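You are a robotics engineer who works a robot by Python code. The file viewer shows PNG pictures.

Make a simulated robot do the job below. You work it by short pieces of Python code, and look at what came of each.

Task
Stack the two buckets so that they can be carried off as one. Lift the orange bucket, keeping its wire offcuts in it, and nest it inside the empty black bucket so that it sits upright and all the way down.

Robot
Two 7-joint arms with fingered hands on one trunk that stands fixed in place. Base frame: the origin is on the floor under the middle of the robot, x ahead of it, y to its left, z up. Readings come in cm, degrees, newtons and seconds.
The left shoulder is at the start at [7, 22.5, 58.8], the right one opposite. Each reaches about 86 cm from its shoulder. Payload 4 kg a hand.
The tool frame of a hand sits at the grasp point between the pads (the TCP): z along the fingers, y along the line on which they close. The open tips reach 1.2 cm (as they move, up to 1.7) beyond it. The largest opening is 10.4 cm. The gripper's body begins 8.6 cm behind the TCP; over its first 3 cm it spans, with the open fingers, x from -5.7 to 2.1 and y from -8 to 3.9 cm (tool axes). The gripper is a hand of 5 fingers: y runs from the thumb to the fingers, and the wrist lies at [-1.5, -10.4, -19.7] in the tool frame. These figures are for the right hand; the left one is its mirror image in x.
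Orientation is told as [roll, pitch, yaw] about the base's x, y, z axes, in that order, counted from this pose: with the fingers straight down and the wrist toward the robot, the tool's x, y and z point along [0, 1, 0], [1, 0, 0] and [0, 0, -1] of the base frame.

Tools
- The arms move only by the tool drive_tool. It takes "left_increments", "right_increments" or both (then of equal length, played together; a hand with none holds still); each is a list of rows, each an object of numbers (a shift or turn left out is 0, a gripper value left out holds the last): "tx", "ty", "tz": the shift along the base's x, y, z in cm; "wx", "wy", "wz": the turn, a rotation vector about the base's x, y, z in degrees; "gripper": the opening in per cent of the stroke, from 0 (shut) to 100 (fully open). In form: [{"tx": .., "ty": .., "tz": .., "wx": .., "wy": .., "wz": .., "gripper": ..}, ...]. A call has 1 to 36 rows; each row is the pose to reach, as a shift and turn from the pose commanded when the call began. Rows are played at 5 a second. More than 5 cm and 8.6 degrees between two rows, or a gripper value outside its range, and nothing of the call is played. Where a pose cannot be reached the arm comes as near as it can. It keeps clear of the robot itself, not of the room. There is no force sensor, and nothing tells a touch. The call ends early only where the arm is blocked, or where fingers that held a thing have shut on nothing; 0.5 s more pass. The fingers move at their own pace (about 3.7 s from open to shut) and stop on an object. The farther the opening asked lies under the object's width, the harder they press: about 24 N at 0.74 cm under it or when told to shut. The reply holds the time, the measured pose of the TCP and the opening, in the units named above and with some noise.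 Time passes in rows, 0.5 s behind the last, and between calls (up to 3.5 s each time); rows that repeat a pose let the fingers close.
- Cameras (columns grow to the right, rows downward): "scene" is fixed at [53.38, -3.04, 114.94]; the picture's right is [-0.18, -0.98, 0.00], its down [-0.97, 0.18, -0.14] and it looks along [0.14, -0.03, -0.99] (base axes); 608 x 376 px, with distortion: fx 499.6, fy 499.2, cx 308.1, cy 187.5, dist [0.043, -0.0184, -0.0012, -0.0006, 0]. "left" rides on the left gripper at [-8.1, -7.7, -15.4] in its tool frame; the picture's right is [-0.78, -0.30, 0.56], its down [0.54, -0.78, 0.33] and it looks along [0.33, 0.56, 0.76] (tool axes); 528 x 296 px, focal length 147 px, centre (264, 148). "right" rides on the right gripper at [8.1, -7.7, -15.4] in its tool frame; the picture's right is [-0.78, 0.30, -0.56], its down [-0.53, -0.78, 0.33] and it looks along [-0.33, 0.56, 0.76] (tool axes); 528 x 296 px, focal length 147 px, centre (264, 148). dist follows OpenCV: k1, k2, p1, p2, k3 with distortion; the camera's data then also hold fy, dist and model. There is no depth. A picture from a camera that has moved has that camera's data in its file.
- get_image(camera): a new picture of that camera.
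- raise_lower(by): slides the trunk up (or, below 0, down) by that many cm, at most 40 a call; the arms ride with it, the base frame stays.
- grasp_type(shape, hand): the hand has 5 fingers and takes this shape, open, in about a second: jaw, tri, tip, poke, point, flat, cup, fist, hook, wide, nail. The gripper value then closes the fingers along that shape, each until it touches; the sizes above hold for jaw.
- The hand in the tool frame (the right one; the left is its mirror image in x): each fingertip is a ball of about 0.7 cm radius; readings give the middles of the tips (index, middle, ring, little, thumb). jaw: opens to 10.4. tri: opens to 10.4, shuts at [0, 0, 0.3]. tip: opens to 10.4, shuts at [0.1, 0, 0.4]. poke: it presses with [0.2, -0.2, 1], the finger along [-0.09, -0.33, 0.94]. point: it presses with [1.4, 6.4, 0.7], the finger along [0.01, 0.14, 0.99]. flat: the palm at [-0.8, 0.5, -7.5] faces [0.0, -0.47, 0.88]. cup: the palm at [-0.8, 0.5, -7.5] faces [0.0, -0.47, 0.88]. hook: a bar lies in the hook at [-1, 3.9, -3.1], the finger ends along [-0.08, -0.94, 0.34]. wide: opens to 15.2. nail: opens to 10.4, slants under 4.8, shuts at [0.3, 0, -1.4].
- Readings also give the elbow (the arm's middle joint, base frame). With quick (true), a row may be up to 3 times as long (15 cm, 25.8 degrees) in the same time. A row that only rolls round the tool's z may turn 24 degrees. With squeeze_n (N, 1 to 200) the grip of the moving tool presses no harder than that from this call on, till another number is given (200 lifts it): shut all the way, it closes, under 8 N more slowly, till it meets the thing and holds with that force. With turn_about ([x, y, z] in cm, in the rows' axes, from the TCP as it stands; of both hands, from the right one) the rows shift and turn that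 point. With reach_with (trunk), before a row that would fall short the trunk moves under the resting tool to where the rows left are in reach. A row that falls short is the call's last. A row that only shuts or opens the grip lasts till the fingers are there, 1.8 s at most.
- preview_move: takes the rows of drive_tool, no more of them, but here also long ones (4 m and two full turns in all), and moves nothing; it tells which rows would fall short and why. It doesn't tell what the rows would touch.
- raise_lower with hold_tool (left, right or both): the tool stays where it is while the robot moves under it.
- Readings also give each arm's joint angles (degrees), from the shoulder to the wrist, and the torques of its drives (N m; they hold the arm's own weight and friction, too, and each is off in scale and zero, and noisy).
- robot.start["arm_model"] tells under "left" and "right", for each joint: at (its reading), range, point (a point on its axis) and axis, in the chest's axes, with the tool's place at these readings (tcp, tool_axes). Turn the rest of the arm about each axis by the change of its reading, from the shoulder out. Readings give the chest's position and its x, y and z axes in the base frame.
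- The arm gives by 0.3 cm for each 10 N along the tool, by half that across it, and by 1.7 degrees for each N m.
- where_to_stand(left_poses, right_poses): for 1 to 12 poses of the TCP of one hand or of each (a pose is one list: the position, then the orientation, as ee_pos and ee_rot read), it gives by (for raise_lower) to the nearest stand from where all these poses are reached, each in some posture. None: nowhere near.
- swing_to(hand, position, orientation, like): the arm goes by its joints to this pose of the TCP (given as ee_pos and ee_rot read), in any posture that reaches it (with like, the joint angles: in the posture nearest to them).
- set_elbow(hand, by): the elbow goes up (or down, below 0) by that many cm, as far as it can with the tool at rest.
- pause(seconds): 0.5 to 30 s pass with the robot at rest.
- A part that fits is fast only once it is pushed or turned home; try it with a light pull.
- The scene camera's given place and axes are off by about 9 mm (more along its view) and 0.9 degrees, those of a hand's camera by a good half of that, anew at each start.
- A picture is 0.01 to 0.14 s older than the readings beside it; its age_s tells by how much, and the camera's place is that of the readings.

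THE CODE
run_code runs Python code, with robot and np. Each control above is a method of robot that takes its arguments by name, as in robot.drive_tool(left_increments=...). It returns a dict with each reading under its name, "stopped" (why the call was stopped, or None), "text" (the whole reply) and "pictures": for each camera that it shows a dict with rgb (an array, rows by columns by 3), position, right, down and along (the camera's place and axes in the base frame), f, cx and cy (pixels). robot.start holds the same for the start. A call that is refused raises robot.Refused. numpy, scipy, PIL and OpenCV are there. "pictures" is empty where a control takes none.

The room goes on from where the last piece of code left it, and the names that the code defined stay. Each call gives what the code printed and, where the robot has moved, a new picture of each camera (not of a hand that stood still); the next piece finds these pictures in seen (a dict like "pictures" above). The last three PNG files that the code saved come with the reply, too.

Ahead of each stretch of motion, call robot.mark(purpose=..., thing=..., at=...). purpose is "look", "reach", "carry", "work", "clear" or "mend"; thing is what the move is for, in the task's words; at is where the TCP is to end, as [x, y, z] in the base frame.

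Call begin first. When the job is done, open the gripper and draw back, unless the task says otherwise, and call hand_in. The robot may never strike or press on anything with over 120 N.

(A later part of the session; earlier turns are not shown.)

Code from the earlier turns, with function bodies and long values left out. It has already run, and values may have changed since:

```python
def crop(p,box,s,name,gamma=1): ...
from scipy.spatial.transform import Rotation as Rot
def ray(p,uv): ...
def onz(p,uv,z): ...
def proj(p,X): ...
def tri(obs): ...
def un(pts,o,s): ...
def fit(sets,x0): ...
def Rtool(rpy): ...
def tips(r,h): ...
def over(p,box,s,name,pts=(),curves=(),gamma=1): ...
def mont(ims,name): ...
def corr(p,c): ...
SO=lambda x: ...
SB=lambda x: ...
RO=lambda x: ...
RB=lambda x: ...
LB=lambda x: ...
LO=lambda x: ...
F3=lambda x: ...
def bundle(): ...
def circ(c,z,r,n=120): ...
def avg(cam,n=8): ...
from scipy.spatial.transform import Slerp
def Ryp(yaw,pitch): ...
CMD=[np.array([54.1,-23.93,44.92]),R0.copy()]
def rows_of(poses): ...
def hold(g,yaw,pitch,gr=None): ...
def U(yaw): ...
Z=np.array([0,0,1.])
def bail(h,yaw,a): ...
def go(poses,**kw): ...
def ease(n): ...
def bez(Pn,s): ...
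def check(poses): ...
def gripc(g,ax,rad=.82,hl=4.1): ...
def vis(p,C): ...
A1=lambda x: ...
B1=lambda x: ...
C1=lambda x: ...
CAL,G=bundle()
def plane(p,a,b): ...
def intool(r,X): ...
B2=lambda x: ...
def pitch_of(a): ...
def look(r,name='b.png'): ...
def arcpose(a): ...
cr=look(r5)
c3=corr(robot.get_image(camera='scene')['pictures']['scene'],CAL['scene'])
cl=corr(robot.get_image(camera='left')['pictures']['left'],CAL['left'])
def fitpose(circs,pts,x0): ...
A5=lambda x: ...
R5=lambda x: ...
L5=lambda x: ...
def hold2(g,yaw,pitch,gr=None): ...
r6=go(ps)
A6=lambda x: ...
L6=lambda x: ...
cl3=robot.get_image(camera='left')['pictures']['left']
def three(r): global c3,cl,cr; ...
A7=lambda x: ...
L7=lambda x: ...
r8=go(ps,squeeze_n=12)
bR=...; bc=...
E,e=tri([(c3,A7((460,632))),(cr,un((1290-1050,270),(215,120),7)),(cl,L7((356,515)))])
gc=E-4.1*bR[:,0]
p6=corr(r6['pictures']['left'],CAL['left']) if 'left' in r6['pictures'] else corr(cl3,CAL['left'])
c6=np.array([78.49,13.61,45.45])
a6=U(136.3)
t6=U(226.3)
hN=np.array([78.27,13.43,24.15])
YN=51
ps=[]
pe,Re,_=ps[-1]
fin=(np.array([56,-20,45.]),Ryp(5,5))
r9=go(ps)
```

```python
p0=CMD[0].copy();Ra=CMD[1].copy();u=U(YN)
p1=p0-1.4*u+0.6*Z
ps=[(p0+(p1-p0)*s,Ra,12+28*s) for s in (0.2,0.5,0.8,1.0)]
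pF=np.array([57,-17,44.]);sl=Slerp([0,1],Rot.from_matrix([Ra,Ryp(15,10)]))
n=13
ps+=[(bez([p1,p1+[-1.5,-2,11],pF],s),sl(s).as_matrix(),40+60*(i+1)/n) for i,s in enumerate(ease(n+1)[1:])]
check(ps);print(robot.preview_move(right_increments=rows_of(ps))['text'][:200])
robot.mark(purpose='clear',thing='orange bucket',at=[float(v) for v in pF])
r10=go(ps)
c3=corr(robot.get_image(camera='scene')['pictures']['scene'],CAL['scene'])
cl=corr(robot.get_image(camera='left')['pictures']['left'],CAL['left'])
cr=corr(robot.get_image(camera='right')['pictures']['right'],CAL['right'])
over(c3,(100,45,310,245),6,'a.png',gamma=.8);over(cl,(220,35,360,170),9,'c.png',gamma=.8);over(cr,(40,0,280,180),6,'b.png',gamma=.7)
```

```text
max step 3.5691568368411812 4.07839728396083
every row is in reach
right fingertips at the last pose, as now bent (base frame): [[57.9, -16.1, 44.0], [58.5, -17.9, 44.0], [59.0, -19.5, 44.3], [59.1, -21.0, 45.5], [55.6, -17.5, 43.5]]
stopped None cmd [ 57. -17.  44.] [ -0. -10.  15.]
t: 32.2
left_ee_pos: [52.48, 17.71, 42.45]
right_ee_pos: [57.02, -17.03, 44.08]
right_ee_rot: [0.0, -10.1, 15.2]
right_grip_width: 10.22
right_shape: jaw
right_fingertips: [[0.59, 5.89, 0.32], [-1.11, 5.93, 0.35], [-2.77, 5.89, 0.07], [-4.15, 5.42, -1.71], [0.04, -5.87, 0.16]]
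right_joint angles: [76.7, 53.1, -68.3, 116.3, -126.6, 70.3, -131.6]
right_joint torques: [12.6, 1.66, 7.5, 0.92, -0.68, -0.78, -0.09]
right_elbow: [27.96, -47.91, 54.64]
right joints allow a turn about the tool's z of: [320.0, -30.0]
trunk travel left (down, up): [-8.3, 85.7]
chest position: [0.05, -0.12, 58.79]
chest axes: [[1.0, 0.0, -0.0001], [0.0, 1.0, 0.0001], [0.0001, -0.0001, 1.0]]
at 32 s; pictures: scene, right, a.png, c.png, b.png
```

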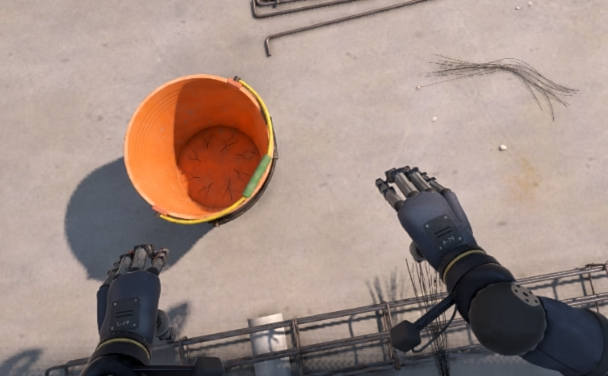

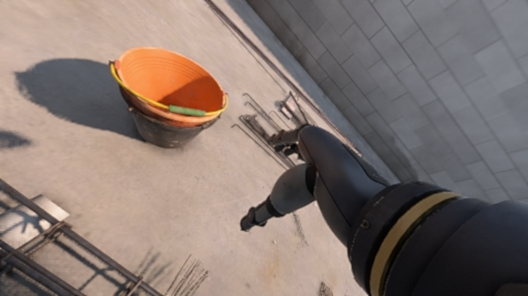

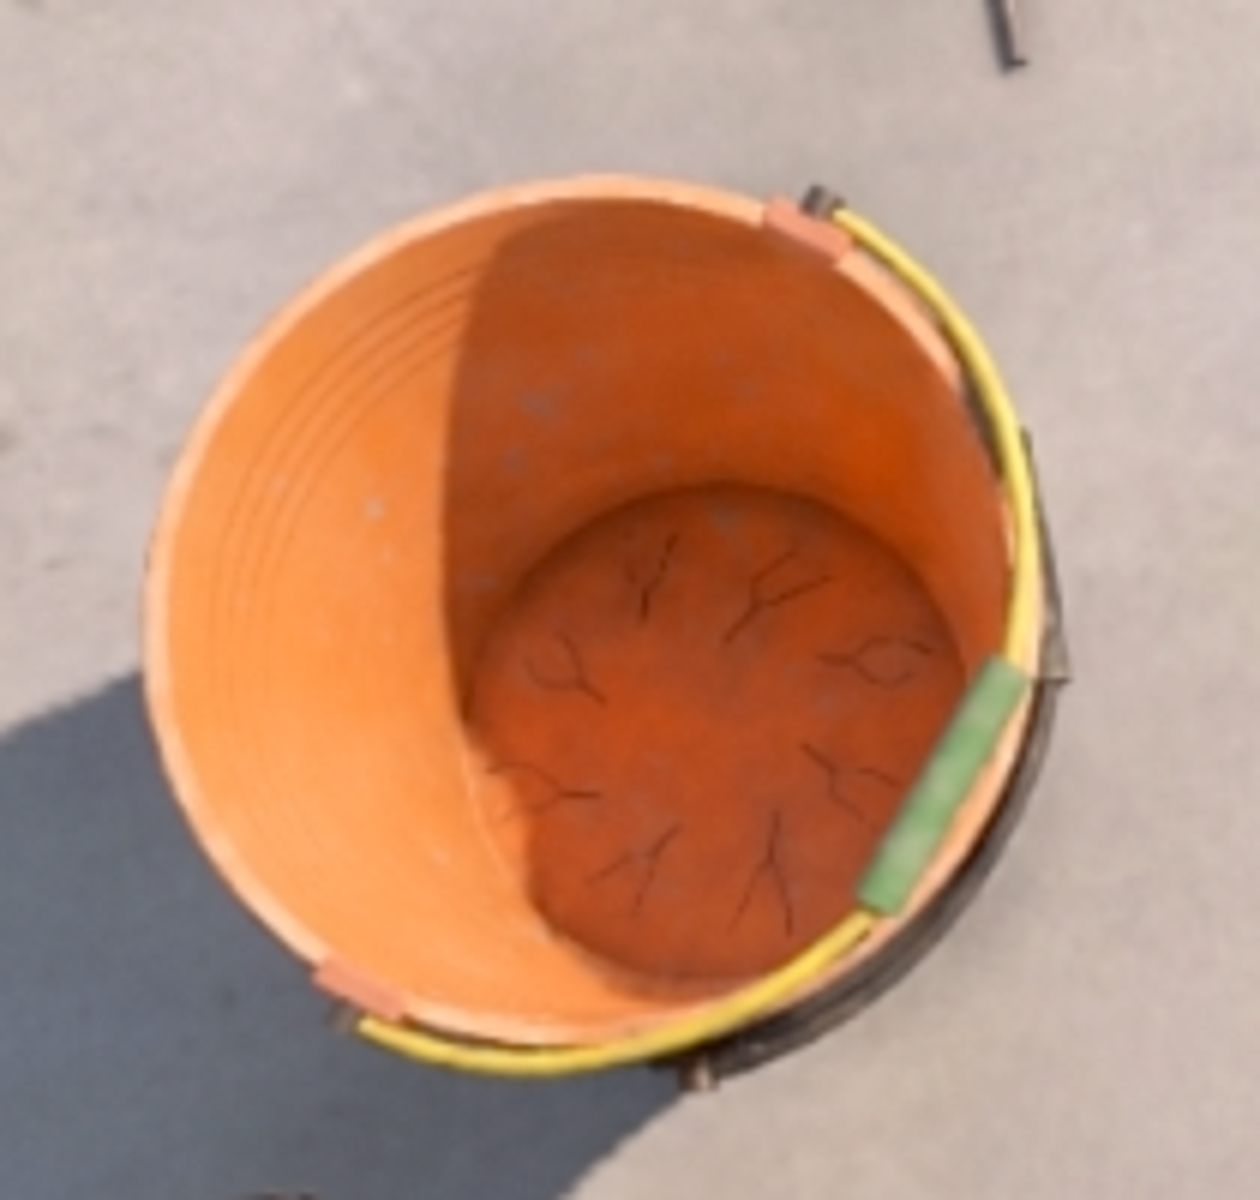

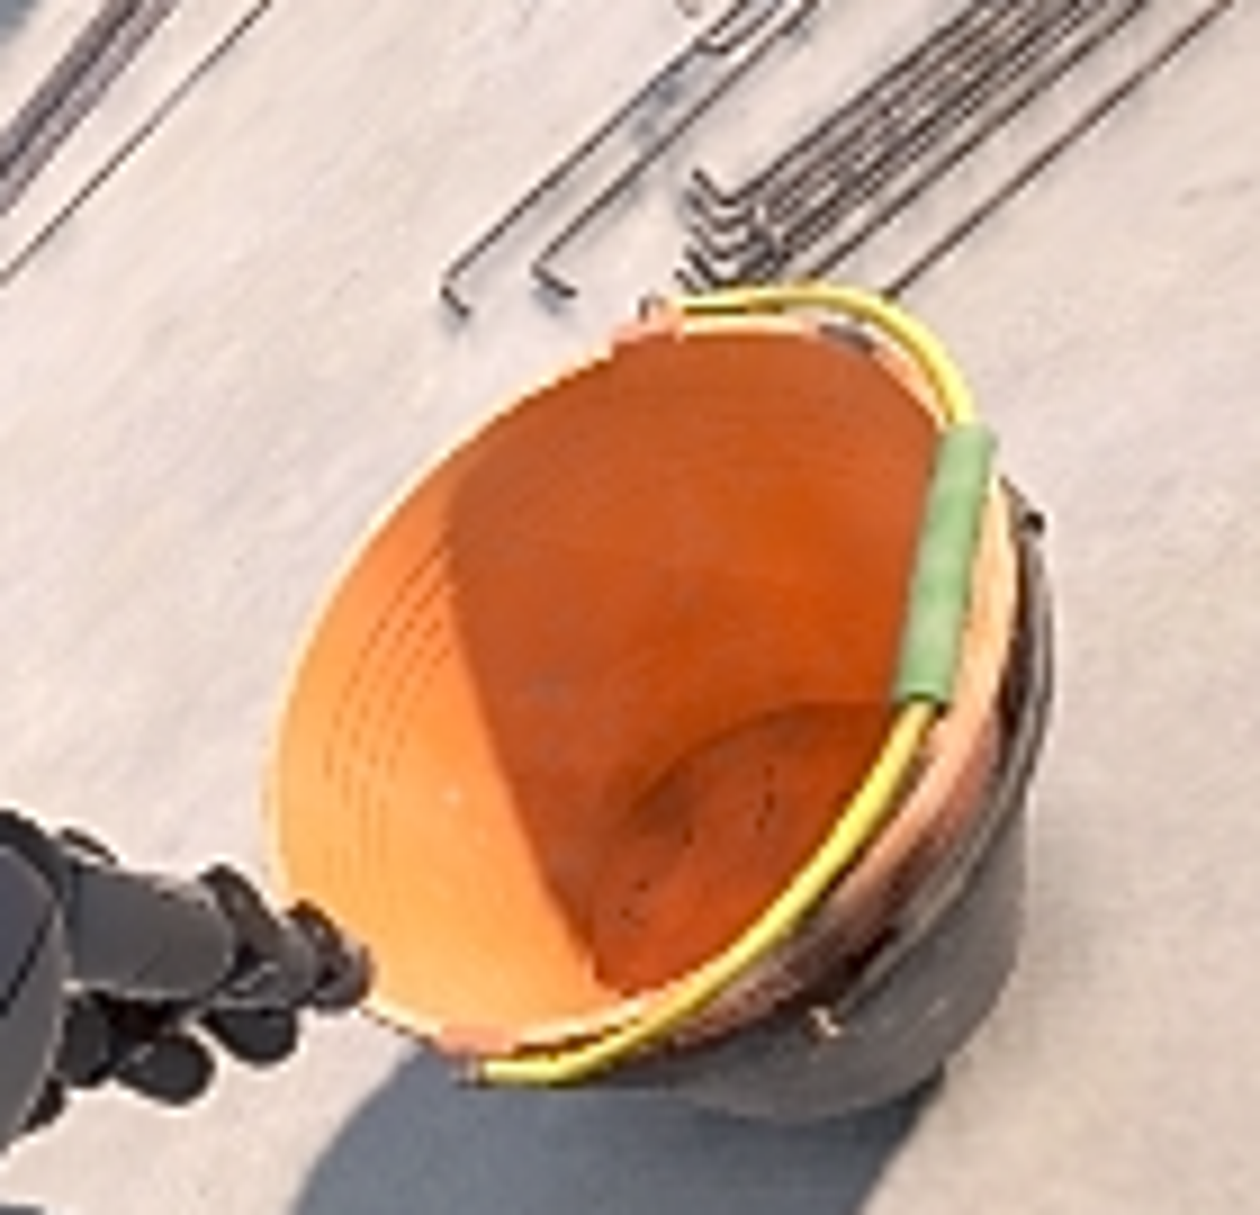

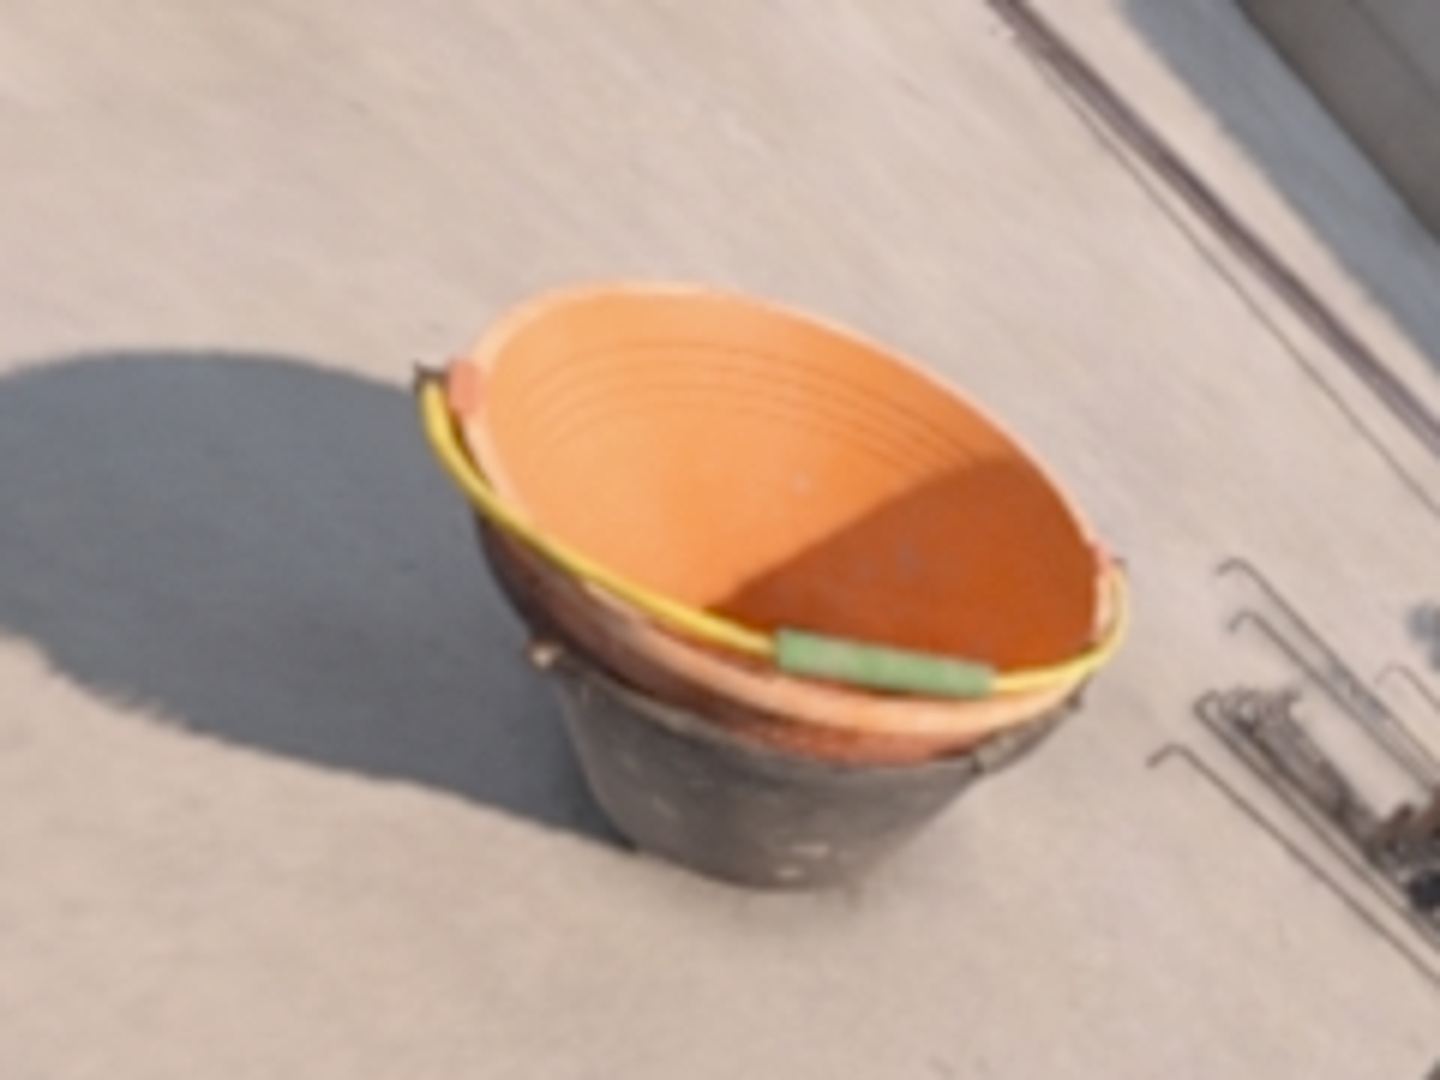

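```python
R10=lambda x:un(x,(40,0),6)
bc,bR=fitpose([(c3,A7([(167,620),(192,470),(277,337),(420,235),(600,197),(720,212),(890,312),(950,385),(440,1005),(520,1023),(590,1026),(215,800)]),13.05,0),
 (c3,A7([(463,750),(490,850),(540,925),(485,635),(570,530),(720,485),(860,525),(945,625),(680,980)]),9.46,-19.7),
 (cr,R10([(495,360),(560,305),(660,293),(780,313),(920,375),(1030,470)]),13.05,0),
 (cl,L7([(280,750),(325,620),(420,495),(590,365),(760,335),(900,380)]),13.05,0)],
 [(c3,A7((342,1015)),(14.55,0,-.1)),(c3,A7((820,202)),(-14.55,0,-.1)),(cr,R10((428,380)),(14.55,0,-.1)),(cr,R10((1118,568)),(-14.55,0,-.1)),(cl,L7((465,1070)),(14.55,0,-.1)),(cl,L7((652,310)),(-14.55,0,-.1))],[78,13,24,0,0,140])
print('black pin',tri([(c3,A7((700,1075))),(cl,L7((825,1020))),(cr,R10((543,657)))]),G['pinBn'])
```

```text
rim centre [78.1  13.46 24.27] tilt [-1.33  0.71] pin yaw 141.6 bottom [77.85 12.99  4.08] rms 0.15 0.67
black pin (array([63.43, 12.79, 20.19]), [array([0.4, 0.1]), array([-0.1,  0.4]), array([ 0.5, -0.2])]) [63.56 12.88 19.97]
at 32 s; pictures: none, as the robot has not moved
```

Request:
hand_in()

```text
Handed in.
```

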